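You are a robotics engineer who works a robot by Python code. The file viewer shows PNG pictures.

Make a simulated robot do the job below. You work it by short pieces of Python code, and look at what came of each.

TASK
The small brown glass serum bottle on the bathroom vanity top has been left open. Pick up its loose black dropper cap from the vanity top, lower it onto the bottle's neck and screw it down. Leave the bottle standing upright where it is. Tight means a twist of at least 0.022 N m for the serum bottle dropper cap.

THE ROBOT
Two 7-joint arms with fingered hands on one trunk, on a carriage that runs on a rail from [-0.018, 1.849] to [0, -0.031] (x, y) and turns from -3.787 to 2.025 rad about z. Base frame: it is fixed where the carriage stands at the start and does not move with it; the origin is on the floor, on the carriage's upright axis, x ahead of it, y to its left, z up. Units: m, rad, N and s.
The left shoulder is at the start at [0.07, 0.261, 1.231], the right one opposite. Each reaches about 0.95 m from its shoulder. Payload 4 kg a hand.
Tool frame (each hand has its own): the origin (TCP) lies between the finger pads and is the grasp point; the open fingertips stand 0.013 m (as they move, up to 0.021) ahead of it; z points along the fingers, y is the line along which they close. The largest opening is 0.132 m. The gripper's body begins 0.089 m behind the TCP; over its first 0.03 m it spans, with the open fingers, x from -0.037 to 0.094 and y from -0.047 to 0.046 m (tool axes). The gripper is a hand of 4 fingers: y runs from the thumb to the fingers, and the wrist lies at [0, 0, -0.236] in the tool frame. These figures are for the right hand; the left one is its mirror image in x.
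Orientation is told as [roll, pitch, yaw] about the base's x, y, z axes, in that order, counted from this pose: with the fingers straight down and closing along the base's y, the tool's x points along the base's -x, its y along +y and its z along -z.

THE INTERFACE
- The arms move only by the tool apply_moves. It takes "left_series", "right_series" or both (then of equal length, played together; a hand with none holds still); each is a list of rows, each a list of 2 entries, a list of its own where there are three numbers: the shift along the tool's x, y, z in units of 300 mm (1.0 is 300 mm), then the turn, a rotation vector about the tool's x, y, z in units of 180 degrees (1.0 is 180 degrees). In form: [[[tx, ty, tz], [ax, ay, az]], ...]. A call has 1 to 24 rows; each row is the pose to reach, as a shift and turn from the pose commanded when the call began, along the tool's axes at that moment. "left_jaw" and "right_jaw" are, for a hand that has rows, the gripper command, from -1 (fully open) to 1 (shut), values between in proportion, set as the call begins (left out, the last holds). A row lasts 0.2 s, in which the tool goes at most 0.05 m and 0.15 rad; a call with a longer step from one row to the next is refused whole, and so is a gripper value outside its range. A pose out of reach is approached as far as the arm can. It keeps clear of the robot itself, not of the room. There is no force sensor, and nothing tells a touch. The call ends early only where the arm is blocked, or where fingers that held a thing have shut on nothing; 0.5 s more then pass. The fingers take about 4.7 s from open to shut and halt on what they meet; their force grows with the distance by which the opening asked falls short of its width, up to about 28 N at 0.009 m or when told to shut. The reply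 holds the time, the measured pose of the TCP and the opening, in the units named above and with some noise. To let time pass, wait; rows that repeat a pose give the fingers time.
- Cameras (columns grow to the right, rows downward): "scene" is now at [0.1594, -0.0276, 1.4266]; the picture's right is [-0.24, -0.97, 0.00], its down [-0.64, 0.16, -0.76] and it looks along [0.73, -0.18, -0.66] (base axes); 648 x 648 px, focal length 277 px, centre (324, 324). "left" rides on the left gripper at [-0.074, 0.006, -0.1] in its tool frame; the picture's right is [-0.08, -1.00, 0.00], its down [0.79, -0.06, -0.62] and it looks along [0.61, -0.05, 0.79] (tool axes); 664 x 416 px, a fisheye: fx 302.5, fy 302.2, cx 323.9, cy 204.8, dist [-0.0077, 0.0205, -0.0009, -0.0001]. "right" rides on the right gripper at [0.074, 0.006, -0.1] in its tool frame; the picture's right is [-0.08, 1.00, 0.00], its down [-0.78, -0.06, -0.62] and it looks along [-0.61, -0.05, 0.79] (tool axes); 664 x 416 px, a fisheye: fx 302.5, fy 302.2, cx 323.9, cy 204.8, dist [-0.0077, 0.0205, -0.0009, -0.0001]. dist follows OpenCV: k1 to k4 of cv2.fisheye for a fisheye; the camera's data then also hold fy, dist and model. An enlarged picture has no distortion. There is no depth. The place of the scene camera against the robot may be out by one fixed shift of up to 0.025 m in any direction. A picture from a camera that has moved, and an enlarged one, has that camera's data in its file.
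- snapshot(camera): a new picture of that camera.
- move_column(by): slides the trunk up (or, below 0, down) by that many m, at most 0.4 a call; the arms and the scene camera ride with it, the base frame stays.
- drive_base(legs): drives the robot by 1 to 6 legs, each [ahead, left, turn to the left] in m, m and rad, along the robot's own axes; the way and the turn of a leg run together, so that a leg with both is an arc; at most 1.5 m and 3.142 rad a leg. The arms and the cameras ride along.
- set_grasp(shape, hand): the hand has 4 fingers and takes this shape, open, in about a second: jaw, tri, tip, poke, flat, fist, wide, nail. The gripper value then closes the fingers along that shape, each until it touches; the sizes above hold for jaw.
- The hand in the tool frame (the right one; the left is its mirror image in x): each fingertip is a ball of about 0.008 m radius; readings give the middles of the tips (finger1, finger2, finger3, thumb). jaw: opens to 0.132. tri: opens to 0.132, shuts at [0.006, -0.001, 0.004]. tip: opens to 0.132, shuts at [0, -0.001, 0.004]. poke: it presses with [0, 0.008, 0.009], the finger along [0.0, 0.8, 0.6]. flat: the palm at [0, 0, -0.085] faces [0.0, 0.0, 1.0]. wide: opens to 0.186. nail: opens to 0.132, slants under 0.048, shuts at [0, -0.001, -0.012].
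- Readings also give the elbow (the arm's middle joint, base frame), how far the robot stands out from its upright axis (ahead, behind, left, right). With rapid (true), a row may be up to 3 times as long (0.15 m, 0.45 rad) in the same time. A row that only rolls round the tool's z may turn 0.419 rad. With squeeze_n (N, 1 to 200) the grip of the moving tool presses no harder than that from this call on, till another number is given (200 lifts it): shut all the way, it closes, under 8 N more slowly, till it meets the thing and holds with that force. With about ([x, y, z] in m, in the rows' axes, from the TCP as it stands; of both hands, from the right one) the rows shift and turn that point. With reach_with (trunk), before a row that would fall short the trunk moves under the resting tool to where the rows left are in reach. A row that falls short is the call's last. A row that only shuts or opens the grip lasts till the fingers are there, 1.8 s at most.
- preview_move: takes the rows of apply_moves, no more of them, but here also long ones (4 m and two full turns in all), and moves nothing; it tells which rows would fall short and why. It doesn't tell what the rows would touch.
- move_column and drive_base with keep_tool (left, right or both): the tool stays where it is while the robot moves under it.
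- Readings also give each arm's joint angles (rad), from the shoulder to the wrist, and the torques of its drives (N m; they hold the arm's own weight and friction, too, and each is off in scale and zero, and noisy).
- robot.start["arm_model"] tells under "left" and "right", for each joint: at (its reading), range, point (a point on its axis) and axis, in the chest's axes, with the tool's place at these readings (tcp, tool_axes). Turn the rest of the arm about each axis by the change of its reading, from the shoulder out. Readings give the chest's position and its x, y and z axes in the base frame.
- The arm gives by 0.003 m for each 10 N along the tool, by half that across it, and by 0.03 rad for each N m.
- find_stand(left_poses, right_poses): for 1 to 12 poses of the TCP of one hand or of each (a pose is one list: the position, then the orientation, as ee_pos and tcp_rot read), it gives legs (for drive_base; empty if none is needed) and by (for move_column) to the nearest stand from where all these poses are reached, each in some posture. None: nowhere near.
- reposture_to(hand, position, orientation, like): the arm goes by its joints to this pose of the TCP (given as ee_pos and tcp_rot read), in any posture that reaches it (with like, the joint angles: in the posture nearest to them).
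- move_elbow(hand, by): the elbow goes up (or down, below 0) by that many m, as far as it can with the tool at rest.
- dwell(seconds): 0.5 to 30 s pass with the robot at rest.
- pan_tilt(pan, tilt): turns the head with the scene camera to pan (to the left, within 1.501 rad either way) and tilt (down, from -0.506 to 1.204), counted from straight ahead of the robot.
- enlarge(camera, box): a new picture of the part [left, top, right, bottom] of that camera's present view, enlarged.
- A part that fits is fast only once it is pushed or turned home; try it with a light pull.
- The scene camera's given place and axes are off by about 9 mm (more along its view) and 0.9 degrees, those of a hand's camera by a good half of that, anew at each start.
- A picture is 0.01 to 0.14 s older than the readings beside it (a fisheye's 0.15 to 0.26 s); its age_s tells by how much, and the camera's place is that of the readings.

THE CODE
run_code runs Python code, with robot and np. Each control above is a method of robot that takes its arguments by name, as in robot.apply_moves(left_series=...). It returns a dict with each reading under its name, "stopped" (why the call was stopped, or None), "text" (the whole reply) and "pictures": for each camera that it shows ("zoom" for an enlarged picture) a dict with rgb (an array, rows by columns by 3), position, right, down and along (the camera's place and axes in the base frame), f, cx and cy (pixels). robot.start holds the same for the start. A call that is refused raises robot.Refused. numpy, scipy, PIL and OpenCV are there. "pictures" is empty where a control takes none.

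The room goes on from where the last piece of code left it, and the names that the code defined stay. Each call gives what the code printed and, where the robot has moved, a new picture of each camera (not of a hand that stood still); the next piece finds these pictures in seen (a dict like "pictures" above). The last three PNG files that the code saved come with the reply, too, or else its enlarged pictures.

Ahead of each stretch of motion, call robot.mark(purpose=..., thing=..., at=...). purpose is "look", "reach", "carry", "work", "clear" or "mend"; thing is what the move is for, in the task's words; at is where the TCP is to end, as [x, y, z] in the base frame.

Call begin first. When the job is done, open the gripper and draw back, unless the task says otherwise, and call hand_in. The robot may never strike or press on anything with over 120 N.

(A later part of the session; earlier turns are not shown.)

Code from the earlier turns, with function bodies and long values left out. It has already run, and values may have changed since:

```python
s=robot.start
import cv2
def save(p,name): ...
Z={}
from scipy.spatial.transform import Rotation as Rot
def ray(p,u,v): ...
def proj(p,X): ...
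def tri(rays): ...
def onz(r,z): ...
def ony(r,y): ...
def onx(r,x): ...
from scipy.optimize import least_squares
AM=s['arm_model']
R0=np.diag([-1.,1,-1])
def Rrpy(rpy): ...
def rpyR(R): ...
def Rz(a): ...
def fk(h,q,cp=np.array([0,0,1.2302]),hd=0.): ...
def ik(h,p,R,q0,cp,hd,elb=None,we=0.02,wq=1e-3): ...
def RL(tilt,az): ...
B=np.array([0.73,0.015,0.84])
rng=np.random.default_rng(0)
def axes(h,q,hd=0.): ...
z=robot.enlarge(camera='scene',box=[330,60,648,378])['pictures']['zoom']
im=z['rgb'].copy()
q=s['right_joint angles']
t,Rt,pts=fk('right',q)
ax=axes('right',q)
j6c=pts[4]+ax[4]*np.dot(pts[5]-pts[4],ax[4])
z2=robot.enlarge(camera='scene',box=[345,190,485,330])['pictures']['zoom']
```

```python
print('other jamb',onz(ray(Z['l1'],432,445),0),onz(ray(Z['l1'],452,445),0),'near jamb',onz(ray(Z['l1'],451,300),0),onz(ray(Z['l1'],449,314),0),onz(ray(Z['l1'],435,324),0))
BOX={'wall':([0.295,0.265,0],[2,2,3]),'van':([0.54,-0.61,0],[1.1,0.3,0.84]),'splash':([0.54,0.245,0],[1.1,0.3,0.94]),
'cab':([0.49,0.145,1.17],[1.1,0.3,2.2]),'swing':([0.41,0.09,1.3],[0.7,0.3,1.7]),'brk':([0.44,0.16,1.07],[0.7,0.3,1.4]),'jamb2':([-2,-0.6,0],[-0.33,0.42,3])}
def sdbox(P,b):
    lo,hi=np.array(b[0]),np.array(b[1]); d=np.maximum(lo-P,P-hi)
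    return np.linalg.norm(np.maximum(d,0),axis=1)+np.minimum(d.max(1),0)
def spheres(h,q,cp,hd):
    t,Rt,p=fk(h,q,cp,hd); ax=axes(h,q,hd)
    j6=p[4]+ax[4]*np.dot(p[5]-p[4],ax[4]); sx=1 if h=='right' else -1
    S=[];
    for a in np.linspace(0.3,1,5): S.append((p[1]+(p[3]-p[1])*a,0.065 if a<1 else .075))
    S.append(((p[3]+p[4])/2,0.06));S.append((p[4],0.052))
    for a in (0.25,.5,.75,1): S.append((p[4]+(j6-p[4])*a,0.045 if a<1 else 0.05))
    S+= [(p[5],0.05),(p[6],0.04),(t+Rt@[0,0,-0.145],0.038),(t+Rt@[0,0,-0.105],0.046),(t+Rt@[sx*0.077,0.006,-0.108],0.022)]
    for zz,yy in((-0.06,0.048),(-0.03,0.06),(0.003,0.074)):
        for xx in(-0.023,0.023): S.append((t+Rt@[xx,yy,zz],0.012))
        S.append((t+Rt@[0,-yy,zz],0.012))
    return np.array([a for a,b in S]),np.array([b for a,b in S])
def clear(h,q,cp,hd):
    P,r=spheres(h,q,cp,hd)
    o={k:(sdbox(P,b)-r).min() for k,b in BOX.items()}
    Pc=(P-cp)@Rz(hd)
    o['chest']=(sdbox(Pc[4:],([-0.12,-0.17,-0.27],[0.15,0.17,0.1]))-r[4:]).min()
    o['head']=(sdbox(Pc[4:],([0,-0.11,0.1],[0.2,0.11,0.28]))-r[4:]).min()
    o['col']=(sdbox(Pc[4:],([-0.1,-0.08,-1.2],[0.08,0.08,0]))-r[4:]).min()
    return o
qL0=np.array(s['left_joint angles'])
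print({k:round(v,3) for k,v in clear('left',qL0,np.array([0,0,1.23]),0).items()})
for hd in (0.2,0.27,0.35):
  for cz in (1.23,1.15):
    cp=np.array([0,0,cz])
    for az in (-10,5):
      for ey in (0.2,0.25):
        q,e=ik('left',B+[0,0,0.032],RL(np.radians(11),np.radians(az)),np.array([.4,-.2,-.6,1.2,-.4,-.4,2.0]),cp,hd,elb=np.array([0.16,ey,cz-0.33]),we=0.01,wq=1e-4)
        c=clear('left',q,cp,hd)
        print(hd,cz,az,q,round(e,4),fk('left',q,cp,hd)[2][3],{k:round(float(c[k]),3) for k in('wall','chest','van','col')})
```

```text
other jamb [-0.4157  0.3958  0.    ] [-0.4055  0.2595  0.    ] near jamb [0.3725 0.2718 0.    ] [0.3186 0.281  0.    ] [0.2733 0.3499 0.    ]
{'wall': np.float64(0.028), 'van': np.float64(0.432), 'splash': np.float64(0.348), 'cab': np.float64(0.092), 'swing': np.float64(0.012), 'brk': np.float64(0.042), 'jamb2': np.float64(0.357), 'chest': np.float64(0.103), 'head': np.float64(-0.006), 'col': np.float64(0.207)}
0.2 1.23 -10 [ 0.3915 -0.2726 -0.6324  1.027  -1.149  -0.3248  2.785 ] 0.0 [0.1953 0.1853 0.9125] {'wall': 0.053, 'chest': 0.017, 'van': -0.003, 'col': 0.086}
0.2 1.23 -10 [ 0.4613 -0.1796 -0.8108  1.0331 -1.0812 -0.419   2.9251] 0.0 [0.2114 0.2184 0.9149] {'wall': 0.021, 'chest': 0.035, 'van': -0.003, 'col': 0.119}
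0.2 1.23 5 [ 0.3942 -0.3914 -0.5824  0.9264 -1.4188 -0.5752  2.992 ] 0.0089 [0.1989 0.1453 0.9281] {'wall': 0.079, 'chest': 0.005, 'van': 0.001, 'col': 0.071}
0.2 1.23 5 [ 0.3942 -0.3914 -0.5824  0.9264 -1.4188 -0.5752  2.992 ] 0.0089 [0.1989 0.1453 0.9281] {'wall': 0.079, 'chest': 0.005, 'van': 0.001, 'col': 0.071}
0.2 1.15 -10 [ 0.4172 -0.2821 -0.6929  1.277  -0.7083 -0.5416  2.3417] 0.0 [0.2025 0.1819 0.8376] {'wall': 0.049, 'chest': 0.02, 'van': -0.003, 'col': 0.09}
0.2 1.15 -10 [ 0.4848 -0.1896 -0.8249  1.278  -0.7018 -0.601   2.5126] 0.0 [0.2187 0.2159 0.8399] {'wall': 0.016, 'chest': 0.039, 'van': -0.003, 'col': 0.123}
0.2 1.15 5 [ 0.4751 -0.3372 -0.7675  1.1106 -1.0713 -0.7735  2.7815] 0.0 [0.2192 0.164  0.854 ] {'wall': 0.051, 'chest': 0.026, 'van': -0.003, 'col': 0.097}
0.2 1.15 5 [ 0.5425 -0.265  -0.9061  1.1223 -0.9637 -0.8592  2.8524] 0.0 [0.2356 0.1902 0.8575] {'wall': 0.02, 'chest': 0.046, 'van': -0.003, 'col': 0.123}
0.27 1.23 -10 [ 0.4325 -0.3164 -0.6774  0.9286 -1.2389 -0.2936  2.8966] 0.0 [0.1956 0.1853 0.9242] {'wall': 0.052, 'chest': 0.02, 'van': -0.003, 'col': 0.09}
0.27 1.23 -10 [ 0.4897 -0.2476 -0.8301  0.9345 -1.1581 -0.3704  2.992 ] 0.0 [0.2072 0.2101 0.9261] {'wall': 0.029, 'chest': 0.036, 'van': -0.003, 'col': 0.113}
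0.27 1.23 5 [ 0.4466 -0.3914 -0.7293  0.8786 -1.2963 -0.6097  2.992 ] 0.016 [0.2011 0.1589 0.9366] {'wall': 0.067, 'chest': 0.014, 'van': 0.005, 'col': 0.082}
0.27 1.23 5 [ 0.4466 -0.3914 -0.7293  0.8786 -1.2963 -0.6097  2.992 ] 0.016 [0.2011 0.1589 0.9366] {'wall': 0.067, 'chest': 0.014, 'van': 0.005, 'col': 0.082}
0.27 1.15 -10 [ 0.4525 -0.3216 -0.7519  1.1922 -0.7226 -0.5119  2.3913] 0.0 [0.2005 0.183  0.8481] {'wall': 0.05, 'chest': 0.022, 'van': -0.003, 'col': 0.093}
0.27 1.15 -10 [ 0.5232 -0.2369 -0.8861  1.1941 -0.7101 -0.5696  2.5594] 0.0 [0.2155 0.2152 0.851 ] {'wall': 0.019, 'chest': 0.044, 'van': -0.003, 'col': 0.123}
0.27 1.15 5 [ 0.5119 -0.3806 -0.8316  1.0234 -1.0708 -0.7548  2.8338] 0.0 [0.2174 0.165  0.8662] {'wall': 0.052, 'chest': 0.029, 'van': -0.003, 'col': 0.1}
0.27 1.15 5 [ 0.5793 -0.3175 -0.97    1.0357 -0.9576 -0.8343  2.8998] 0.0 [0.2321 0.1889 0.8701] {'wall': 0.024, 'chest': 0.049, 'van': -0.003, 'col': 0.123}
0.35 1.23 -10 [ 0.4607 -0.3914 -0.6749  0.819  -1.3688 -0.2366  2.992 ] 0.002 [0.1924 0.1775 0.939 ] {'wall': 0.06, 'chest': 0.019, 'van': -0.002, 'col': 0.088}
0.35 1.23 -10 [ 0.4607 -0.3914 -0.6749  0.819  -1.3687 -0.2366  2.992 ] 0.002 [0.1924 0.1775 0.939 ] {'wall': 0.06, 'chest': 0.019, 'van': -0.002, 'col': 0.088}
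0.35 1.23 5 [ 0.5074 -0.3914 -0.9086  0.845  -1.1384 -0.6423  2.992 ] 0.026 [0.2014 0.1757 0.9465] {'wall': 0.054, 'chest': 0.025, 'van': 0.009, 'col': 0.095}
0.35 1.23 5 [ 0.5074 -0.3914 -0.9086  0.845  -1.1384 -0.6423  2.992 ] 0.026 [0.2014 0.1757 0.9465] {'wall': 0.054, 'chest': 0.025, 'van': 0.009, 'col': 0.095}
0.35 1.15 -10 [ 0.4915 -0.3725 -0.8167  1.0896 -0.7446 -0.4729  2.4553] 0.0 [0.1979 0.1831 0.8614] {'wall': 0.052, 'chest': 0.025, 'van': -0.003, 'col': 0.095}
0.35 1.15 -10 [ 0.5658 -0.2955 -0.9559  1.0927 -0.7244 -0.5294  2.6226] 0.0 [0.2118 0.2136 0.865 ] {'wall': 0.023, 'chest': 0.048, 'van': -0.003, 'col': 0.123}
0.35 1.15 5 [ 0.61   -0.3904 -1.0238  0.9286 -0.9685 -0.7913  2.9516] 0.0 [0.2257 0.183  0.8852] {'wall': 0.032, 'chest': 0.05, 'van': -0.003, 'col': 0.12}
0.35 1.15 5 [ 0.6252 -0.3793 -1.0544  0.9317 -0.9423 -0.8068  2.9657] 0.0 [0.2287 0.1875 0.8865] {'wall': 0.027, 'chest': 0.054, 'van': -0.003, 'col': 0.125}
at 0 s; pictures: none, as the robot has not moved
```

```python
from scipy.optimize import minimize
import time
HD=0.22;CZ=1.15
cpF=np.array([0,0,CZ]); cp0=np.array([0,0,1.2302])
qpre,e=ik('left',np.array([0.535,0.06,0.90]),RL(np.radians(11),np.radians(-10)),np.array([.1,-.2,-.6,1.8,-.4,-.4,2.0]),cpF,HD,elb=np.array([0.05,0.22,0.8]),we=0.01,wq=1e-4)
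print(qpre,e,fk('left',qpre,cpF,HD)[2][3],{k:round(float(v),3) for k,v in clear('left',qpre,cpF,HD).items()})
def pathinfo(h,W,cp,hd,n=12,verbose=False):
    out=[]
    for a,b in zip(W[:-1],W[1:]):
        ta,tb=fk(h,a,cp,hd)[0],fk(h,b,cp,hd)[0]
        for u in np.linspace(0,1,n+1)[1:]:
            q=a+(b-a)*u; t,Rt,p=fk(h,q,cp,hd); c=clear(h,q,cp,hd)
            d=tb-ta; w=np.clip(np.dot(t-ta,d)/max(d@d,1e-9),0,1)
            c['dev']=np.linalg.norm(t-ta-w*d); c['sink']=min(ta[2],tb[2])-t[2]; c['t']=t
            out.append(c)
            if verbose: print(round(u,2),t,'elb',p[3],'wr',p[5],{k:round(float(c[k]),3) for k in('wall','chest','head','swing','brk','van','dev','sink')})
    return out
t0=time.time();_=pathinfo('left',[qL0,qpre],cp0,0,verbose=True);print(time.time()-t0)
```

```text
[-0.0019 -0.0799 -0.8574  2.0176 -0.6662 -0.8136  2.1024] 1.2699341240358767e-06 [0.0422 0.2222 0.7805] {'wall': 0.115, 'van': 0.025, 'splash': 0.1, 'cab': 0.168, 'swing': 0.282, 'brk': 0.086, 'jamb2': 0.286, 'chest': 0.021, 'head': 0.278, 'col': 0.038}
0.08 [0.3846 0.2004 1.2551] elb [0.1335 0.511  1.5009] wr [0.3375 0.2369 1.4839] {'wall': -0.022, 'chest': 0.148, 'head': 0.079, 'swing': -0.05, 'brk': -0.02, 'van': 0.414, 'dev': 0.101, 'sink': -0.275}
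0.17 [0.4553 0.2712 1.2614] elb [0.1238 0.5672 1.4379] wr [0.3664 0.3271 1.4732] {'wall': -0.112, 'chest': 0.192, 'head': 0.166, 'swing': -0.05, 'brk': -0.032, 'van': 0.395, 'dev': 0.199, 'sink': -0.281}
0.25 [0.5087 0.3497 1.2405] elb [0.1138 0.6077 1.3632] wr [0.3864 0.4103 1.4335] {'wall': -0.171, 'chest': 0.238, 'head': 0.245, 'swing': 0.003, 'brk': -0.032, 'van': 0.371, 'dev': 0.289, 'sink': -0.26}
0.33 [0.545  0.4199 1.1908] elb [0.1044 0.6299 1.2808] wr [0.399  0.4752 1.3684] {'wall': -0.242, 'chest': 0.283, 'head': 0.306, 'swing': 0.084, 'brk': 0.039, 'van': 0.346, 'dev': 0.365, 'sink': -0.211}
0.42 [0.5667 0.4669 1.1181] elb [0.0964 0.6323 1.195 ] wr [0.406  0.5131 1.2853] {'wall': -0.289, 'chest': 0.316, 'head': 0.346, 'swing': 0.119, 'brk': 0.087, 'van': 0.308, 'dev': 0.424, 'sink': -0.138}
0.5 [0.5779 0.4802 1.0332] elb [0.0902 0.6147 1.1106] wr [0.4089 0.5182 1.1941] {'wall': -0.303, 'chest': 0.323, 'head': 0.376, 'swing': 0.158, 'brk': 0.1, 'van': 0.233, 'dev': 0.46, 'sink': -0.053}
0.58 [0.5825 0.4549 0.9498] elb [0.0862 0.5779 1.0324] wr [0.4084 0.4891 1.106 ] {'wall': -0.278, 'chest': 0.3, 'head': 0.394, 'swing': 0.204, 'brk': 0.097, 'van': 0.145, 'dev': 0.467, 'sink': 0.03}
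0.67 [0.5835 0.3916 0.8824] elb [0.0844 0.5239 0.9648] wr [0.4044 0.428  1.0323] {'wall': -0.215, 'chest': 0.247, 'head': 0.399, 'swing': 0.247, 'brk': 0.063, 'van': 0.053, 'dev': 0.44, 'sink': 0.098}
0.75 [0.5819 0.2966 0.8438] elb [0.0844 0.4558 0.9114] wr [0.3957 0.3414 0.9824] {'wall': -0.126, 'chest': 0.175, 'head': 0.393, 'swing': 0.271, 'brk': 0.057, 'van': 0.007, 'dev': 0.376, 'sink': 0.136}
0.83 [0.5761 0.1801 0.8442] elb [0.0857 0.3775 0.8753] wr [0.3804 0.2385 0.9633] {'wall': -0.023, 'chest': 0.106, 'head': 0.376, 'swing': 0.288, 'brk': 0.072, 'van': -0.042, 'dev': 0.277, 'sink': 0.136}
0.92 [0.5623 0.0564 0.8896] elb [0.0877 0.2932 0.8581] wr [0.3562 0.1309 0.9782] {'wall': 0.071, 'chest': 0.05, 'head': 0.336, 'swing': 0.276, 'brk': 0.074, 'van': 0.008, 'dev': 0.149, 'sink': 0.091}
1.0 [ 0.5352 -0.0582  0.9802] elb [0.0897 0.2076 0.8607] wr [0.321  0.031  1.0254] {'wall': 0.136, 'chest': 0.021, 'head': 0.278, 'swing': 0.226, 'brk': 0.131, 'van': 0.105, 'dev': 0.0, 'sink': 0.0}
0.009145259857177734
at 0 s; pictures: none, as the robot has not moved
```

```python
rgL=np.array(AM['left']['range'])
def pen(out):
    c=0
    for o in out:
        c+=max(0,0.06-o['wall'])**2+max(0,0.02-o['chest'])**2+max(0,0.02-o['head'])**2+max(0,0.04-o['swing'])**2+max(0,0.04-o['brk'])**2+max(0,0.04-o['van'])**2+max(0,0.04-o['col'])**2+max(0,0.05-o['jamb2'])**2+max(0,o['dev']-0.16)**2+max(0,o['sink']-0.03)**2
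    return c
def total(x,mode,verbose=False):
    w=x.reshape(-1,7)
    if mode=='A':
        out=pathinfo('left',[qL0,*w,qpre],cp0,0,10,verbose)
    else:
        out=pathinfo('left',[qL0,w[0]],cp0,0,10,verbose)
        for hd in (HD/2,HD):
            c=clear('left',w[0],cp0,hd);c['dev']=0;c['sink']=0;out.append(c)
        out+=pathinfo('left',[*w,qpre],cp0,HD,10,verbose)
    W=np.array([qL0,*w,qpre]); T=np.array([fk('left',qL0)[0]]+[o['t'] for o in out if 't' in o])
    return 3000*pen(out)+0.3*np.linalg.norm(np.diff(W,axis=0),axis=1).sum()+1.0*np.linalg.norm(np.diff(T,axis=0),axis=1).sum()
res={}
t0=time.time()
for mode in 'AB':
    x0=np.array([-0.3,1.3,-0.3,2.4,1.0,-1.0,2.5])
    r=minimize(total,x0,args=(mode,),method='L-BFGS-B',bounds=[(a+.08,b-.08) for a,b in rgL],options=dict(maxiter=60,maxfun=900))
    res[mode]=r.x; print(mode,r.fun,r.x,time.time()-t0); total(r.x,mode,True)
```

```text
68 0.1757 1.1814] elb [0.1631 0.5701 1.4189] wr [0.3804 0.3125 1.3691] {'wall': -0.098, 'chest': 0.126, 'head': 0.132, 'swing': -0.018, 'brk': 0.001, 'van': 0.323, 'dev': 0.057, 'sink': -0.28}
0.3 [0.349  0.1869 1.1461] elb [0.1484 0.6104 1.3379] wr [0.3886 0.3751 1.2837] {'wall': -0.144, 'chest': 0.124, 'head': 0.17, 'swing': 0.023, 'brk': 0.005, 'van': 0.277, 'dev': 0.083, 'sink': -0.245}
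0.4 [0.3539 0.1952 1.1041] elb [0.1159 0.6312 1.2554] wr [0.3708 0.4161 1.1867] {'wall': -0.126, 'chest': 0.122, 'head': 0.227, 'swing': 0.071, 'brk': -0.003, 'van': 0.242, 'dev': 0.104, 'sink': -0.203}
0.5 [0.3497 0.1979 1.0575] elb [0.0677 0.6312 1.1781] wr [0.3287 0.4311 1.0902] {'wall': -0.084, 'chest': 0.116, 'head': 0.271, 'swing': 0.145, 'brk': 0.007, 'van': 0.22, 'dev': 0.117, 'sink': -0.156}
0.6 [0.3358 0.1924 1.0099] elb [0.0075 0.6103 1.1124] wr [0.2679 0.4188 1.0055] {'wall': -0.057, 'chest': 0.11, 'head': 0.296, 'swing': 0.227, 'brk': 0.037, 'van': 0.21, 'dev': 0.118, 'sink': -0.109}
0.7 [0.3135 0.1764 0.9661] elb [-0.0591  0.5694  1.0629] wr [0.1971 0.3808 0.9419] {'wall': -0.013, 'chest': 0.084, 'head': 0.323, 'swing': 0.263, 'brk': 0.085, 'van': 0.216, 'dev': 0.106, 'sink': -0.065}
0.8 [0.2862 0.1492 0.9309] elb [-0.1258  0.511   1.0327] wr [0.1267 0.3218 0.9049] {'wall': 0.031, 'chest': 0.003, 'head': 0.332, 'swing': 0.303, 'brk': 0.131, 'van': 0.242, 'dev': 0.081, 'sink': -0.03}
0.9 [0.2595 0.1118 0.9085] elb [-0.1856  0.4382  1.0227] wr [0.0672 0.2487 0.8961] {'wall': 0.097, 'chest': 0.007, 'head': 0.337, 'swing': 0.337, 'brk': 0.172, 'van': 0.276, 'dev': 0.044, 'sink': -0.007}
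1.0 [0.2399 0.0675 0.9012] elb [-0.2323  0.3554  1.0314] wr [0.0273 0.1702 0.9127] {'wall': 0.167, 'chest': -0.002, 'head': 0.345, 'swing': 0.348, 'brk': 0.209, 'van': 0.288, 'dev': 0.0, 'sink': 0.0}
0.1 [0.2544 0.0357 0.8958] elb [-0.2126  0.3407  0.9987] wr [0.0525 0.158  0.8833] {'wall': 0.172, 'chest': 0.006, 'head': 0.349, 'swing': 0.351, 'brk': 0.207, 'van': 0.274, 'dev': 0.026, 'sink': 0.005}
0.2 [0.2688 0.0029 0.8874] elb [-0.1889  0.326   0.9684] wr [0.0844 0.1485 0.8605] {'wall': 0.156, 'chest': 0.002, 'head': 0.36, 'swing': 0.36, 'brk': 0.211, 'van': 0.257, 'dev': 0.055, 'sink': 0.014}
0.3 [ 0.2852 -0.0279  0.8754] elb [-0.1616  0.3111  0.941 ] wr [0.1219 0.1406 0.8467] {'wall': 0.143, 'chest': 0.003, 'head': 0.376, 'swing': 0.37, 'brk': 0.223, 'van': 0.223, 'dev': 0.083, 'sink': 0.026}
0.4 [ 0.3062 -0.0539  0.8614] elb [-0.1312  0.2962  0.917 ] wr [0.1627 0.1331 0.8437] {'wall': 0.136, 'chest': 0.003, 'head': 0.373, 'swing': 0.368, 'brk': 0.242, 'van': 0.183, 'dev': 0.107, 'sink': 0.04}
0.5 [ 0.3342 -0.0728  0.8485] elb [-0.098   0.2813  0.8968] wr [0.2043 0.1247 0.8524] {'wall': 0.117, 'chest': 0.01, 'head': 0.367, 'swing': 0.361, 'brk': 0.251, 'van': 0.139, 'dev': 0.125, 'sink': 0.053}
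0.6 [ 0.3703 -0.0831  0.8417] elb [-0.0626  0.2664  0.8806] wr [0.2435 0.114  0.8726] {'wall': 0.11, 'chest': 0.007, 'head': 0.358, 'swing': 0.353, 'brk': 0.23, 'van': 0.094, 'dev': 0.133, 'sink': 0.059}
0.7 [ 0.4136 -0.0849  0.847 ] elb [-0.0255  0.2516  0.8688] wr [0.2771 0.0998 0.9031] {'wall': 0.116, 'chest': 0.012, 'head': 0.346, 'swing': 0.344, 'brk': 0.191, 'van': 0.051, 'dev': 0.128, 'sink': 0.054}
0.8 [ 0.4602 -0.0795  0.8699] elb [0.0126 0.2368 0.8615] wr [0.3023 0.0814 0.9412] {'wall': 0.134, 'chest': 0.011, 'head': 0.333, 'swing': 0.325, 'brk': 0.154, 'van': 0.024, 'dev': 0.105, 'sink': 0.031}
0.9 [ 0.5036 -0.0695  0.9142] elb [0.0512 0.2222 0.8588] wr [0.3172 0.0584 0.9834] {'wall': 0.153, 'chest': 0.018, 'head': 0.316, 'swing': 0.281, 'brk': 0.131, 'van': 0.051, 'dev': 0.062, 'sink': -0.013}
1.0 [ 0.5352 -0.0582  0.9802] elb [0.0897 0.2076 0.8607] wr [0.321  0.031  1.0254] {'wall': 0.136, 'chest': 0.021, 'head': 0.278, 'swing': 0.226, 'brk': 0.131, 'van': 0.105, 'dev': 0.0, 'sink': -0.079}
B 507.6566478351997 [-1.0535  1.4521 -0.7481  2.4333  2.7823  0.2506  1.7608] 21.684346675872803
0.1 [0.3232 0.1583 1.1914] elb [0.1681 0.4796 1.5173] wr [0.3545 0.2117 1.4196] {'wall': -0.011, 'chest': 0.13, 'head': 0.073, 'swing': -0.005, 'brk': 0.005, 'van': 0.374, 'dev': 0.043, 'sink': -0.417}
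0.2 [0.3426 0.1688 1.147 ] elb [0.1868 0.5144 1.4791] wr [0.3905 0.2716 1.3544] {'wall': -0.066, 'chest': 0.153, 'head': 0.142, 'swing': -0.031, 'brk': -0.018, 'van': 0.319, 'dev': 0.087, 'sink': -0.373}
0.3 [0.3541 0.1831 1.0952] elb [0.1969 0.546  1.4363] wr [0.403  0.3271 1.2763] {'wall': -0.112, 'chest': 0.155, 'head': 0.196, 'swing': -0.013, 'brk': -0.025, 'van': 0.272, 'dev': 0.13, 'sink': -0.321}
0.4 [0.3534 0.2009 1.0356] elb [0.1977 0.5736 1.3908] wr [0.3895 0.3744 1.1921] {'wall': -0.145, 'chest': 0.147, 'head': 0.247, 'swing': 0.029, 'brk': -0.01, 'van': 0.229, 'dev': 0.169, 'sink': -0.261}
0.5 [0.3352 0.2202 0.9702] elb [0.1889 0.5965 1.3448] wr [0.3504 0.4104 1.1097] {'wall': -0.106, 'chest': 0.128, 'head': 0.296, 'swing': 0.117, 'brk': 0.059, 'van': 0.188, 'dev': 0.198, 'sink': -0.196}
0.6 [0.2952 0.2384 0.9033] elb [0.1706 0.6142 1.3004] wr [0.2882 0.4332 1.0371] {'wall': -0.063, 'chest': 0.121, 'head': 0.342, 'swing': 0.205, 'brk': 0.115, 'van': 0.197, 'dev': 0.211, 'sink': -0.129}
0.7 [0.2312 0.2521 0.8419] elb [0.1436 0.6264 1.2598] wr [0.2079 0.4416 0.9812] {'wall': 0.001, 'chest': 0.139, 'head': 0.381, 'swing': 0.266, 'brk': 0.18, 'van': 0.232, 'dev': 0.201, 'sink': -0.068}
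0.8 [0.1439 0.2578 0.7944] elb [0.1092 0.6328 1.2249] wr [0.1161 0.4359 0.9474] {'wall': 0.069, 'chest': 0.147, 'head': 0.412, 'swing': 0.279, 'brk': 0.259, 'van': 0.313, 'dev': 0.164, 'sink': -0.02}
0.9 [0.0381 0.2533 0.7694] elb [0.0688 0.6334 1.1973] wr [0.021  0.4174 0.9388] {'wall': 0.151, 'chest': 0.148, 'head': 0.423, 'swing': 0.292, 'brk': 0.312, 'van': 0.416, 'dev': 0.096, 'sink': 0.005}
1.0 [-0.078   0.2375  0.7742] elb [0.0245 0.6284 1.178 ] wr [-0.0695  0.3884  0.956 ] {'wall': 0.174, 'chest': 0.125, 'head': 0.409, 'swing': 0.306, 'brk': 0.325, 'van': 0.514, 'dev': 0.0, 'sink': 0.0}
0.1 [-0.0603  0.1828  0.7534] elb [-0.1487  0.596   1.1414] wr [-0.1322  0.3477  0.9067] {'wall': 0.267, 'chest': 0.125, 'head': 0.417, 'swing': 0.397, 'brk': 0.416, 'van': 0.517, 'dev': 0.044, 'sink': 0.021}
0.2 [0.0034 0.151  0.7435] elb [-0.1727  0.5674  1.0981] wr [-0.0959  0.3289  0.8633] {'wall': 0.243, 'chest': 0.114, 'head': 0.423, 'swing': 0.406, 'brk': 0.422, 'van': 0.462, 'dev': 0.078, 'sink': 0.031}
0.3 [0.064  0.1202 0.7387] elb [-0.184   0.5336  1.051 ] wr [-0.0463  0.308   0.8308] {'wall': 0.214, 'chest': 0.091, 'head': 0.428, 'swing': 0.411, 'brk': 0.419, 'van': 0.417, 'dev': 0.106, 'sink': 0.035}
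0.4 [0.125  0.0918 0.7363] elb [-0.1819  0.4956  1.0032] wr [0.0128 0.2852 0.8129] {'wall': 0.144, 'chest': 0.07, 'head': 0.428, 'swing': 0.413, 'brk': 0.389, 'van': 0.376, 'dev': 0.131, 'sink': 0.038}
0.5 [0.1909 0.0676 0.7376] elb [-0.1668  0.4541  0.9579] wr [0.0763 0.2607 0.8118] {'wall': 0.092, 'chest': 0.052, 'head': 0.425, 'swing': 0.412, 'brk': 0.356, 'van': 0.313, 'dev': 0.152, 'sink': 0.037}
0.6 [0.2637 0.0498 0.7473] elb [-0.1397  0.41    0.9182] wr [0.1393 0.234  0.8278] {'wall': 0.079, 'chest': 0.041, 'head': 0.415, 'swing': 0.408, 'brk': 0.288, 'van': 0.231, 'dev': 0.164, 'sink': 0.027}
0.7 [0.3419 0.0399 0.7721] elb [-0.1025  0.3641  0.8867] wr [0.197  0.2048 0.8598] {'wall': 0.065, 'chest': 0.037, 'head': 0.398, 'swing': 0.401, 'brk': 0.217, 'van': 0.143, 'dev': 0.159, 'sink': 0.002}
0.8 [0.4196 0.0389 0.8179] elb [-0.0577  0.3171  0.8658] wr [0.2457 0.1729 0.9055] {'wall': 0.054, 'chest': 0.033, 'head': 0.374, 'swing': 0.361, 'brk': 0.145, 'van': 0.064, 'dev': 0.133, 'sink': -0.044}
0.9 [0.4876 0.0462 0.8877] elb [-0.0084  0.2695  0.8568] wr [0.2827 0.138  0.9618] {'wall': 0.078, 'chest': 0.026, 'head': 0.333, 'swing': 0.286, 'brk': 0.078, 'van': 0.023, 'dev': 0.08, 'sink': -0.114}
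1.0 [0.535  0.06   0.9802] elb [0.0422 0.2222 0.8607] wr [0.3065 0.1003 1.0254] {'wall': 0.115, 'chest': 0.021, 'head': 0.278, 'swing': 0.202, 'brk': 0.056, 'van': 0.105, 'dev': 0.0, 'sink': -0.206}
at 0 s; pictures: none, as the robot has not moved
```

```python
def vfk(h,Q):
    m=AM[h];N=len(Q);R=np.tile(np.eye(3),(N,1,1));t=np.zeros((N,3));pts=[];axs=[]
    for i in range(7):
        p=np.array(m['point'][i]);a=np.array(m['axis'][i]);a=a/np.linalg.norm(a)
        pts.append(R@p+t);axs.append(R@a)
        K=np.array([[0,-a[2],a[1]],[a[2],0,-a[0]],[-a[1],a[0],0]]);th=(Q[:,i]-m['at'][i])[:,None,None]
        Ri=np.eye(3)+np.sin(th)*K+(1-np.cos(th))*(K@K)
        t=np.einsum('nij,nj->ni',R,p-Ri@p)+t;R=R@Ri
    return R@np.array(m['tcp'])+t,R@np.array(m['tool_axes']).T,pts,axs
def vclear(h,Q,cz,hd):
    t,Rt,p,ax=vfk(h,Q);sx=1 if h=='right' else -1
    j6=p[4]+ax[4]*np.sum((p[5]-p[4])*ax[4],1)[:,None];S=[]
    for a in np.linspace(0.3,1,5): S.append((p[1]+(p[3]-p[1])*a,0.065 if a<1 else .075))
    S.append(((p[3]+p[4])/2,0.06));S.append((p[4],0.052))
    for a in (0.25,.5,.75,1): S.append((p[4]+(j6-p[4])*a,0.045 if a<1 else 0.05))
    S+= [(p[5],0.05),(p[6],0.04),(t+Rt@[0,0,-0.145],0.038),(t+Rt@[0,0,-0.105],0.046),(t+Rt@[sx*0.077,0.006,-0.108],0.022)]
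    for zz,yy in((-0.06,0.048),(-0.03,0.06),(0.003,0.074)):
        for xx in(-0.023,0.023): S.append((t+Rt@[xx,yy,zz],0.012))
        S.append((t+Rt@[0,-yy,zz],0.012))
    Pc=np.stack([a for a,b in S],1);r=np.array([b for a,b in S])
    hd=np.broadcast_to(hd,(len(Q),));c,sn=np.cos(hd)[:,None],np.sin(hd)[:,None];cz=np.broadcast_to(cz,(len(Q),))[:,None]
    Pw=np.stack([c*Pc[...,0]-sn*Pc[...,1],sn*Pc[...,0]+c*Pc[...,1],Pc[...,2]+cz],-1)
    def sd(P,b,r):
        d=np.maximum(np.array(b[0])-P,P-np.array(b[1]));return (np.linalg.norm(np.maximum(d,0),axis=-1)+np.minimum(d.max(-1),0)-r).min(1)
    o={k:sd(Pw,b,r) for k,b in BOX.items()}
    o['chest']=sd(Pc[:,4:],([-0.12,-0.17,-0.27],[0.15,0.17,0.1]),r[4:])
    o['head']=sd(Pc[:,4:],([0,-0.11,0.1],[0.18,0.10,0.26]),r[4:])
    o['col']=sd(Pc[:,4:],([-0.1,-0.08,-1.2],[0.08,0.08,0]),r[4:])
    o['sh']=(np.linalg.norm(Pc[:,10:]-p[1][:,None],axis=-1)-r[10:]-0.075).min(1)
    o['t']=t;o['R']=Rt;o['elb']=Pw[:,4];o['wr']=Pw[:,11]
    return o
MARG=dict(wall=.055,chest=.02,head=.02,swing=.03,brk=.04,van=.04,col=.035,jamb2=.05,sh=.025,cab=.04)
def total2(x,n=10,verbose=False,HD=0.25,qend=None):
    w=x.reshape(-1,7);W=np.array([qL0,w[0],*w,qpre if qend is None else qend]);H=np.array([0,0]+[HD]*(len(W)-2))
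    u=np.linspace(0,1,n+1);ns=len(W)-1
    Q=(W[:-1,None]+(W[1:]-W[:-1])[:,None]*u[None,:,None]).reshape(-1,7);hd=(H[:-1,None]+np.diff(H)[:,None]*u).ravel()
    o=vclear('left',Q,1.2302,hd);T=o['t'].reshape(ns,n+1,3)
    d=T[:,-1:]-T[:,:1];ww=np.clip(((T-T[:,:1])*d).sum(-1)/np.maximum((d*d).sum(-1),1e-9),0,1)
    dev=np.linalg.norm(T-T[:,:1]-ww[...,None]*d,axis=-1);sink=np.minimum(T[:,:1,2],T[:,-1:,2])-T[...,2]
    c=sum((np.maximum(0,m-o[k][1:])**2).sum() for k,m in MARG.items())+(np.maximum(0,dev-.14)**2).sum()+(np.maximum(0,sink-.025)**2).sum()
    rl=np.linalg.norm(np.diff(o['R'],axis=0),axis=(1,2)).sum()/1.414
    if verbose:
        for i in range(len(Q)):
            if i%(n+1)%2==0: print(i//(n+1),Rz(hd[i])@o['t'][i]+[0,0,1.23],'z',(Rz(hd[i])@o['R'][i][:,2]).round(2),{k:round(float(o[k][i]),3) for k in('wall','chest','head','sh','swing','brk','van')},dev.ravel()[i].round(3),sink.ravel()[i].round(3))
    return 3000*c+0.3*np.linalg.norm(np.diff(W,axis=0),axis=1).sum()+np.linalg.norm(np.diff(T,axis=1),axis=-1).sum()+0.15*rl
t0=time.time();best=[]
for k in range(8):
    x0=np.concatenate([qL0+[0.2,-0.1,0,0,0,0.3,-.1],np.array([-0.3,1.0,-0.3,2.4,1.0,-1.0,2.5])+rng.normal(size=7)*[.3,.3,.3,.0,1,.7,.3]])
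    bd=[(a+.06,b-.06) for a,b in rgL]*2;x0=np.clip(x0,[b[0] for b in bd],[b[1] for b in bd])
    r=minimize(total2,x0,method='L-BFGS-B',bounds=bd,options=dict(maxiter=100,maxfun=1800))
    best.append((r.fun,r.x));print(round(r.fun,2),r.x.round(2),round(time.time()-t0))
best.sort(key=lambda a:a[0]);total2(best[0][1],verbose=True)
```

```text
89.87 [-0.1   0.34  2.32  2.45  2.8  -1.95  2.47 -0.77 -0.05  0.03  2.44  1.12 -1.62  0.78] 3
114.88 [-0.82  1.19  2.51  2.45  2.8  -1.95  2.46 -0.19  0.84 -0.92  2.45  1.03 -1.95  2.74] 6
138.56 [-0.61  1.91  2.51  2.45  2.8  -1.95  2.94 -0.63  1.02 -0.65  2.45  2.8  -0.11  2.93] 9
111.57 [-0.71  0.82  2.51  2.45  2.8  -1.95  2.44 -0.34  0.69 -0.69  2.45  0.99 -1.95  2.34] 12
126.6 [-0.61  1.98  2.51  2.45  2.8  -1.95  2.94  0.48  1.44 -1.76  2.45  2.8  -0.25  2.94] 15
70.96 [-0.11  1.69  2.51  2.45  2.8  -1.84  2.94 -0.37  0.01 -0.24  2.45  2.8  -1.06  2.94] 17
127.06 [-0.48  2.01  2.38  2.45  2.8  -1.95  2.94  0.58  1.42 -1.84  2.45  2.79 -0.26  2.94] 20
147.04 [ 0.5   2.46  1.02  2.45  2.8  -1.95  2.94  1.25  1.28 -2.51  2.45  1.02 -1.4   2.93] 22
0 [0.2994 0.151  1.2296] z [ 0. -0. -1.] {'wall': 0.028, 'chest': 0.103, 'head': 0.016, 'sh': 0.123, 'swing': 0.012, 'brk': 0.042, 'van': 0.432} 0.0 0.0
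0 [0.2622 0.1476 1.2858] z [ 0.14 -0.1  -0.99] {'wall': 0.037, 'chest': 0.068, 'head': 0.018, 'sh': 0.105, 'swing': 0.064, 'brk': 0.095, 'van': 0.491} 0.042 -0.056
0 [0.2232 0.167  1.3348] z [ 0.31 -0.19 -0.93] {'wall': 0.032, 'chest': 0.041, 'head': 0.01, 'sh': 0.092, 'swing': 0.127, 'brk': 0.161, 'van': 0.552} 0.061 -0.105
0 [0.1839 0.2037 1.3705] z [ 0.5  -0.28 -0.82] {'wall': 0.052, 'chest': 0.033, 'head': 0.023, 'sh': 0.087, 'swing': 0.167, 'brk': 0.197, 'van': 0.584} 0.06 -0.141
0 [0.1453 0.2515 1.3891] z [ 0.69 -0.34 -0.64] {'wall': 0.093, 'chest': 0.051, 'head': 0.071, 'sh': 0.088, 'swing': 0.208, 'brk': 0.238, 'van': 0.576} 0.038 -0.159
0 [0.1079 0.3041 1.3887] z [ 0.85 -0.34 -0.4 ] {'wall': 0.138, 'chest': 0.077, 'head': 0.122, 'sh': 0.078, 'swing': 0.262, 'brk': 0.291, 'van': 0.567} 0.0 -0.159
1 [0.1079 0.3041 1.3887] z [ 0.85 -0.34 -0.4 ] {'wall': 0.138, 'chest': 0.077, 'head': 0.122, 'sh': 0.078, 'swing': 0.262, 'brk': 0.291, 'van': 0.567} 0.0 0.0
1 [0.0926 0.3091 1.3887] z [ 0.87 -0.3  -0.4 ] {'wall': 0.157, 'chest': 0.077, 'head': 0.122, 'sh': 0.078, 'swing': 0.282, 'brk': 0.311, 'van': 0.581} 0.0 0.0
1 [0.0771 0.3133 1.3887] z [ 0.88 -0.25 -0.4 ] {'wall': 0.176, 'chest': 0.077, 'head': 0.122, 'sh': 0.078, 'swing': 0.302, 'brk': 0.331, 'van': 0.596} 0.0 0.0
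1 [0.0613 0.3168 1.3887] z [ 0.89 -0.21 -0.4 ] {'wall': 0.195, 'chest': 0.077, 'head': 0.122, 'sh': 0.078, 'swing': 0.322, 'brk': 0.351, 'van': 0.611} 0.0 0.0
1 [0.0454 0.3195 1.3887] z [ 0.9  -0.16 -0.4 ] {'wall': 0.214, 'chest': 0.077, 'head': 0.122, 'sh': 0.078, 'swing': 0.341, 'brk': 0.37, 'van': 0.626} 0.0 0.0
1 [0.0294 0.3213 1.3887] z [ 0.91 -0.12 -0.4 ] {'wall': 0.234, 'chest': 0.077, 'head': 0.122, 'sh': 0.078, 'swing': 0.361, 'brk': 0.39, 'van': 0.641} 0.0 0.0
2 [0.0294 0.3213 1.3887] z [ 0.91 -0.12 -0.4 ] {'wall': 0.234, 'chest': 0.077, 'head': 0.122, 'sh': 0.078, 'swing': 0.361, 'brk': 0.39, 'van': 0.641} 0.0 -0.163
2 [0.0985 0.3561 1.3429] z [ 0.66 -0.48 -0.58] {'wall': 0.163, 'chest': 0.098, 'head': 0.151, 'sh': 0.079, 'swing': 0.3, 'brk': 0.33, 'van': 0.622} 0.077 -0.117
2 [0.1555 0.3603 1.2723] z [ 0.37 -0.86 -0.34] {'wall': 0.088, 'chest': 0.138, 'head': 0.184, 'sh': 0.071, 'swing': 0.231, 'brk': 0.26, 'van': 0.517} 0.131 -0.047
2 [0.1963 0.3181 1.2063] z [ 0.15 -0.97  0.19] {'wall': 0.029, 'chest': 0.09, 'head': 0.205, 'sh': 0.073, 'swing': 0.172, 'brk': 0.199, 'van': 0.419} 0.142 0.019
2 [0.219  0.2355 1.1815] z [ 0.05 -0.7   0.71] {'wall': 0.009, 'chest': 0.034, 'head': 0.168, 'sh': 0.085, 'swing': 0.148, 'brk': 0.154, 'van': 0.333} 0.097 0.044
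2 [0.22   0.1444 1.2256] z [ 0.02 -0.21  0.98] {'wall': 0.042, 'chest': 0.003, 'head': 0.089, 'sh': 0.106, 'swing': 0.127, 'brk': 0.139, 'van': 0.31} 0.0 0.0
3 [0.22   0.1444 1.2256] z [ 0.02 -0.21  0.98] {'wall': 0.042, 'chest': 0.003, 'head': 0.089, 'sh': 0.106, 'swing': 0.127, 'brk': 0.139, 'van': 0.31} 0.0 -0.246
3 [0.2973 0.0219 1.1276] z [ 0.18 -0.67  0.72] {'wall': 0.028, 'chest': -0.005, 'head': 0.205, 'sh': 0.201, 'swing': 0.145, 'brk': 0.119, 'van': 0.248} 0.104 -0.148
3 [ 0.3739 -0.0312  1.0074] z [ 0.37 -0.89  0.28] {'wall': 0.037, 'chest': 0.001, 'head': 0.301, 'sh': 0.228, 'swing': 0.238, 'brk': 0.125, 'van': 0.15} 0.151 -0.027
3 [ 0.4461 -0.0138  0.9198] z [ 0.59 -0.8  -0.14] {'wall': 0.041, 'chest': 0.007, 'head': 0.304, 'sh': 0.254, 'swing': 0.284, 'brk': 0.123, 'van': 0.07} 0.138 0.06
3 [0.5055 0.04   0.9085] z [ 0.81 -0.48 -0.33] {'wall': 0.061, 'chest': 0.014, 'head': 0.306, 'sh': 0.279, 'swing': 0.277, 'brk': 0.062, 'van': 0.02} 0.085 0.072
3 [0.533 0.076 0.98 ] z [ 0.97 -0.14 -0.19] {'wall': 0.104, 'chest': 0.021, 'head': 0.286, 'sh': 0.272, 'swing': 0.202, 'brk': 0.043, 'van': 0.105} 0.0 0.0
at 0 s; pictures: none, as the robot has not moved
```

```python
BOX0={k:(list(a),list(b)) for k,(a,b) in BOX.items()}
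def setby(by):
    for k,(a,b) in BOX0.items(): BOX[k]=([a[0],a[1]-by,a[2]],[b[0],b[1]-by,b[2]])
BY=-0.028
t0=time.time();RES={}
for HD in (0.35,0.45):
    setby(0);cpF=np.array([0,BY,1.15])
    for az in(-10,-18):
        q,e=ik('left',B+[0,0,0.032],RL(np.radians(11),np.radians(az)),np.array([.4,-.2,-.6,1.2,-.4,-.4,2.0]),cpF,HD,elb=np.array([0.16,0.2,0.82]),we=0.01,wq=1e-4)
        c=clear('left',q,cpF,HD);print('final',HD,az,q,round(e,4),fk('left',q,cpF,HD)[2][3],{k:round(float(c[k]),3) for k in('wall','chest','van','col')})
    qpre,e=ik('left',np.array([0.535,0.06,0.90]),RL(np.radians(11),np.radians(-12)),np.array([.1,-.2,-.6,1.8,-.4,-.4,2.0]),cpF,HD,elb=np.array([0.04,0.22,0.8]),we=0.01,wq=1e-4)
    print('pre',qpre);setby(BY);best=[]
    for k in range(4):
        if k<2: x0=np.concatenate([qL0+[0.2,-0.1,0,0,0,0.3,-.1],np.array([-0.5,1.0,-0.3,2.4,2.0,-0.6,2.5])+rng.normal(size=7)*[.2,.2,.2,.0,.5,.5,.3]])
        else: x0=np.concatenate([qL0+[0.2,-0.1,0,0,0,0.3,-.1],np.array([-0.3,1.5,0.2,2.4,2.5,-1.2,2.8])+rng.normal(size=7)*[.2,.2,.2,.0,.3,.3,.3],np.array([-0.4,0.4,-0.6,2.4,1.0,-0.3,2.3])+rng.normal(size=7)*[.2,.2,.2,.0,.5,.5,.3]])
        bd=[(a+.06,b-.06) for a,b in rgL]*(len(x0)//7);x0=np.clip(x0,[b[0] for b in bd],[b[1] for b in bd])
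        r=minimize(total2,x0,args=(10,False,HD,qpre),method='L-BFGS-B',bounds=bd,options=dict(maxiter=150,maxfun=3000))
        best.append((r.fun,r.x));print(round(r.fun,2),r.x.round(2),round(time.time()-t0))
    best.sort(key=lambda a:a[0]);RES[HD]=(best,qpre)
    total2(best[0][1],10,True,HD,qpre)
setby(0)
```

```text
6, 'sh': 0.096, 'swing': 0.219, 'brk': 0.232, 'van': 0.484} 0.093 -0.125
2 [0.1243 0.3249 1.1142] z [-0.22 -0.87 -0.43] {'wall': 0.069, 'chest': 0.102, 'head': 0.205, 'sh': 0.106, 'swing': 0.265, 'brk': 0.236, 'van': 0.421} 0.059 -0.053
2 [0.0771 0.2902 1.0611] z [-0.39 -0.91 -0.16] {'wall': 0.076, 'chest': 0.053, 'head': 0.236, 'sh': 0.11, 'swing': 0.29, 'brk': 0.268, 'van': 0.399} 0.0 0.0
3 [0.0771 0.2902 1.0611] z [-0.39 -0.91 -0.16] {'wall': 0.076, 'chest': 0.053, 'head': 0.236, 'sh': 0.11, 'swing': 0.29, 'brk': 0.268, 'van': 0.399} 0.0 -0.305
3 [0.1274 0.2756 0.9511] z [-0.15 -0.93 -0.33] {'wall': 0.079, 'chest': 0.084, 'head': 0.337, 'sh': 0.18, 'swing': 0.317, 'brk': 0.259, 'van': 0.341} 0.037 -0.195
3 [0.1573 0.2672 0.8505] z [ 0.04 -0.86 -0.5 ] {'wall': 0.062, 'chest': 0.122, 'head': 0.367, 'sh': 0.185, 'swing': 0.356, 'brk': 0.279, 'van': 0.313} 0.068 -0.095
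3 [0.1733 0.2521 0.7773] z [ 0.2  -0.76 -0.62] {'wall': 0.055, 'chest': 0.131, 'head': 0.381, 'sh': 0.191, 'swing': 0.403, 'brk': 0.303, 'van': 0.302} 0.083 -0.021
3 [0.181  0.2165 0.7438] z [ 0.35 -0.69 -0.63] {'wall': 0.059, 'chest': 0.076, 'head': 0.393, 'sh': 0.197, 'swing': 0.439, 'brk': 0.315, 'van': 0.304} 0.064 0.012
3 [0.1772 0.1525 0.756 ] z [ 0.48 -0.7  -0.54] {'wall': 0.093, 'chest': 0.044, 'head': 0.399, 'sh': 0.203, 'swing': 0.443, 'brk': 0.309, 'van': 0.309} 0.0 0.0
4 [0.1772 0.1525 0.756 ] z [ 0.48 -0.7  -0.54] {'wall': 0.093, 'chest': 0.044, 'head': 0.399, 'sh': 0.203, 'swing': 0.443, 'brk': 0.309, 'van': 0.309} 0.0 0.0
4 [0.2572 0.1418 0.7641] z [ 0.6  -0.62 -0.51] {'wall': 0.061, 'chest': 0.021, 'head': 0.396, 'sh': 0.225, 'swing': 0.438, 'brk': 0.254, 'van': 0.226} 0.036 -0.008
4 [0.3379 0.1301 0.7901] z [ 0.71 -0.53 -0.46] {'wall': 0.066, 'chest': 0.025, 'head': 0.385, 'sh': 0.247, 'swing': 0.391, 'brk': 0.193, 'van': 0.146} 0.056 -0.034
4 [0.4145 0.1175 0.8351] z [ 0.81 -0.43 -0.39] {'wall': 0.054, 'chest': 0.029, 'head': 0.366, 'sh': 0.268, 'swing': 0.336, 'brk': 0.125, 'van': 0.074} 0.059 -0.079
4 [0.4819 0.1035 0.899 ] z [ 0.9  -0.32 -0.3 ] {'wall': 0.067, 'chest': 0.033, 'head': 0.334, 'sh': 0.277, 'swing': 0.274, 'brk': 0.063, 'van': 0.038} 0.041 -0.143
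4 [0.535 0.088 0.98 ] z [ 0.96 -0.2  -0.19] {'wall': 0.107, 'chest': 0.026, 'head': 0.292, 'sh': 0.287, 'swing': 0.202, 'brk': 0.053, 'van': 0.105} 0.0 -0.224
final 0.45 -10 [ 0.5587 -0.3717 -0.9273  1.0216 -0.6822 -0.435   2.517 ] 0.0 [0.1941 0.1794 0.8732] {'wall': 0.057, 'chest': 0.04, 'van': -0.003, 'col': 0.111}
final 0.45 -18 [ 0.5495 -0.3541 -0.8793  1.1082 -0.273  -0.3816  2.0657] 0.0 [0.1912 0.1856 0.8695] {'wall': 0.056, 'chest': 0.041, 'van': -0.003, 'col': 0.112}
pre [ 0.1467 -0.0662 -0.9983  1.9307 -0.4526 -0.7795  2.0606]
16.32 [-0.4   2.28  1.66  2.45  2.8  -1.51  2.94  0.97  1.21 -2.12  2.45  2.8  -0.14  1.18] 18
16.32 [-0.4   2.28  1.66  2.45  2.8  -1.51  2.94  0.97  1.21 -2.12  2.45  2.8  -0.14  1.18] 22
4.92 [ 0.31  1.87  1.35  2.45  2.72 -1.24  1.48 -0.14  1.43  0.12  2.45  2.7  -1.46  1.22 -0.28  0.66 -1.02  2.26  0.57 -0.55  1.53] 27
4.39 [ 0.26  2.06  1.23  2.45  2.8  -1.21  2.86  0.01  1.46  0.14  2.45  2.39 -1.4   2.63 -0.32  0.58 -0.87  2.24  0.64 -1.21  2.55] 31
0 [0.2994 0.151  1.2296] z [ 0. -0. -1.] {'wall': 0.054, 'chest': 0.103, 'head': 0.016, 'sh': 0.123, 'swing': 0.012, 'brk': 0.049, 'van': 0.432} 0.0 0.0
0 [0.2912 0.1518 1.2589] z [ 0.08 -0.1  -0.99] {'wall': 0.056, 'chest': 0.091, 'head': 0.016, 'sh': 0.116, 'swing': 0.029, 'brk': 0.061, 'van': 0.456} 0.007 -0.029
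0 [0.2796 0.1536 1.2869] z [ 0.16 -0.2  -0.97] {'wall': 0.056, 'chest': 0.081, 'head': 0.037, 'sh': 0.11, 'swing': 0.05, 'brk': 0.08, 'van': 0.481} 0.011 -0.057
0 [0.265  0.1563 1.313 ] z [ 0.23 -0.3  -0.93] {'wall': 0.055, 'chest': 0.076, 'head': 0.06, 'sh': 0.104, 'swing': 0.073, 'brk': 0.107, 'van': 0.505} 0.011 -0.083
0 [0.2475 0.1599 1.3367] z [ 0.3  -0.39 -0.87] {'wall': 0.056, 'chest': 0.076, 'head': 0.04, 'sh': 0.098, 'swing': 0.1, 'brk': 0.139, 'van': 0.529} 0.007 -0.107
0 [0.2274 0.1645 1.3578] z [ 0.36 -0.48 -0.8 ] {'wall': 0.059, 'chest': 0.072, 'head': 0.02, 'sh': 0.092, 'swing': 0.128, 'brk': 0.162, 'van': 0.553} 0.0 -0.128
1 [0.2274 0.1645 1.3578] z [ 0.36 -0.48 -0.8 ] {'wall': 0.059, 'chest': 0.072, 'head': 0.02, 'sh': 0.092, 'swing': 0.128, 'brk': 0.162, 'van': 0.553} 0.0 0.0
1 [0.2117 0.1843 1.3578] z [ 0.4  -0.45 -0.8 ] {'wall': 0.054, 'chest': 0.072, 'head': 0.02, 'sh': 0.092, 'swing': 0.149, 'brk': 0.184, 'van': 0.563} 0.0 0.0
1 [0.1943 0.2026 1.3578] z [ 0.44 -0.41 -0.8 ] {'wall': 0.062, 'chest': 0.072, 'head': 0.02, 'sh': 0.092, 'swing': 0.172, 'brk': 0.207, 'van': 0.576} 0.0 0.0
1 [0.1753 0.2192 1.3578] z [ 0.47 -0.37 -0.8 ] {'wall': 0.082, 'chest': 0.072, 'head': 0.02, 'sh': 0.092, 'swing': 0.196, 'brk': 0.232, 'van': 0.59} 0.0 0.0
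1 [0.1549 0.2341 1.3578] z [ 0.5  -0.32 -0.8 ] {'wall': 0.107, 'chest': 0.072, 'head': 0.02, 'sh': 0.092, 'swing': 0.222, 'brk': 0.259, 'van': 0.606} 0.0 0.0
1 [0.1332 0.2471 1.3578] z [ 0.53 -0.28 -0.8 ] {'wall': 0.134, 'chest': 0.072, 'head': 0.02, 'sh': 0.092, 'swing': 0.249, 'brk': 0.28, 'van': 0.623} 0.0 0.0
2 [0.1332 0.2471 1.3578] z [ 0.53 -0.28 -0.8 ] {'wall': 0.134, 'chest': 0.072, 'head': 0.02, 'sh': 0.092, 'swing': 0.249, 'brk': 0.28, 'van': 0.623} 0.0 -0.303
2 [0.1587 0.3038 1.327 ] z [ 0.46 -0.36 -0.81] {'wall': 0.1, 'chest': 0.11, 'head': 0.085, 'sh': 0.111, 'swing': 0.218, 'brk': 0.248, 'van': 0.582} 0.047 -0.272
2 [0.1749 0.3493 1.2746] z [ 0.37 -0.45 -0.82] {'wall': 0.074, 'chest': 0.148, 'head': 0.14, 'sh': 0.131, 'swing': 0.195, 'brk': 0.225, 'van': 0.535} 0.074 -0.22
2 [0.1793 0.3774 1.2064] z [ 0.25 -0.55 -0.8 ] {'wall': 0.058, 'chest': 0.176, 'head': 0.19, 'sh': 0.15, 'swing': 0.191, 'brk': 0.214, 'van': 0.491} 0.075 -0.151
2 [0.1705 0.3841 1.1303] z [ 0.12 -0.65 -0.75] {'wall': 0.055, 'chest': 0.179, 'head': 0.237, 'sh': 0.159, 'swing': 0.225, 'brk': 0.218, 'van': 0.457} 0.05 -0.075
2 [0.1479 0.3685 1.0549] z [-0.01 -0.75 -0.66] {'wall': 0.065, 'chest': 0.157, 'head': 0.279, 'sh': 0.169, 'swing': 0.284, 'brk': 0.236, 'van': 0.421} 0.0 0.0
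3 [0.1479 0.3685 1.0549] z [-0.01 -0.75 -0.66] {'wall': 0.065, 'chest': 0.157, 'head': 0.279, 'sh': 0.169, 'swing': 0.284, 'brk': 0.236, 'van': 0.421} 0.0 -0.383
3 [0.1666 0.3764 0.9529] z [ 0.04 -0.73 -0.68] {'wall': 0.055, 'chest': 0.181, 'head': 0.33, 'sh': 0.187, 'swing': 0.308, 'brk': 0.227, 'van': 0.349} 0.066 -0.281
3 [0.1664 0.354  0.8505] z [ 0.06 -0.7  -0.71] {'wall': 0.058, 'chest': 0.182, 'head': 0.357, 'sh': 0.2, 'swing': 0.344, 'brk': 0.276, 'van': 0.317} 0.101 -0.179
3 [0.1532 0.3012 0.7618] z [ 0.05 -0.66 -0.75] {'wall': 0.069, 'chest': 0.153, 'head': 0.378, 'sh': 0.213, 'swing': 0.39, 'brk': 0.291, 'van': 0.325} 0.102 -0.09
3 [0.1354 0.2225 0.6993] z [ 0.04 -0.63 -0.77] {'wall': 0.083, 'chest': 0.071, 'head': 0.389, 'sh': 0.226, 'swing': 0.439, 'brk': 0.318, 'van': 0.328} 0.068 -0.028
3 [0.1221 0.1256 0.6717] z [ 0.06 -0.61 -0.79] {'wall': 0.11, 'chest': 0.02, 'head': 0.393, 'sh': 0.239, 'swing': 0.468, 'brk': 0.343, 'van': 0.338} 0.0 0.0
4 [0.1221 0.1256 0.6717] z [ 0.06 -0.61 -0.79] {'wall': 0.11, 'chest': 0.02, 'head': 0.393, 'sh': 0.239, 'swing': 0.468, 'brk': 0.343, 'van': 0.338} 0.0 0.0
4 [0.2281 0.1277 0.6862] z [ 0.3  -0.52 -0.8 ] {'wall': 0.057, 'chest': 0.028, 'head': 0.385, 'sh': 0.257, 'swing': 0.445, 'brk': 0.294, 'van': 0.255} 0.053 -0.014
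4 [0.328  0.1274 0.7271] z [ 0.53 -0.43 -0.73] {'wall': 0.063, 'chest': 0.033, 'head': 0.375, 'sh': 0.276, 'swing': 0.4, 'brk': 0.237, 'van': 0.183} 0.08 -0.055
4 [0.4159 0.1221 0.7925] z [ 0.73 -0.34 -0.6 ] {'wall': 0.055, 'chest': 0.035, 'head': 0.359, 'sh': 0.293, 'swing': 0.351, 'brk': 0.148, 'van': 0.09} 0.081 -0.121
4 [0.4864 0.1095 0.8785] z [ 0.87 -0.26 -0.41] {'wall': 0.073, 'chest': 0.037, 'head': 0.333, 'sh': 0.302, 'swing': 0.288, 'brk': 0.066, 'van': 0.037} 0.054 -0.207
4 [0.535 0.088 0.98 ] z [ 0.96 -0.2  -0.19] {'wall': 0.107, 'chest': 0.025, 'head': 0.293, 'sh': 0.308, 'swing': 0.202, 'brk': 0.053, 'van': 0.105} 0.0 -0.308
at 0 s; pictures: none, as the robot has not moved
```

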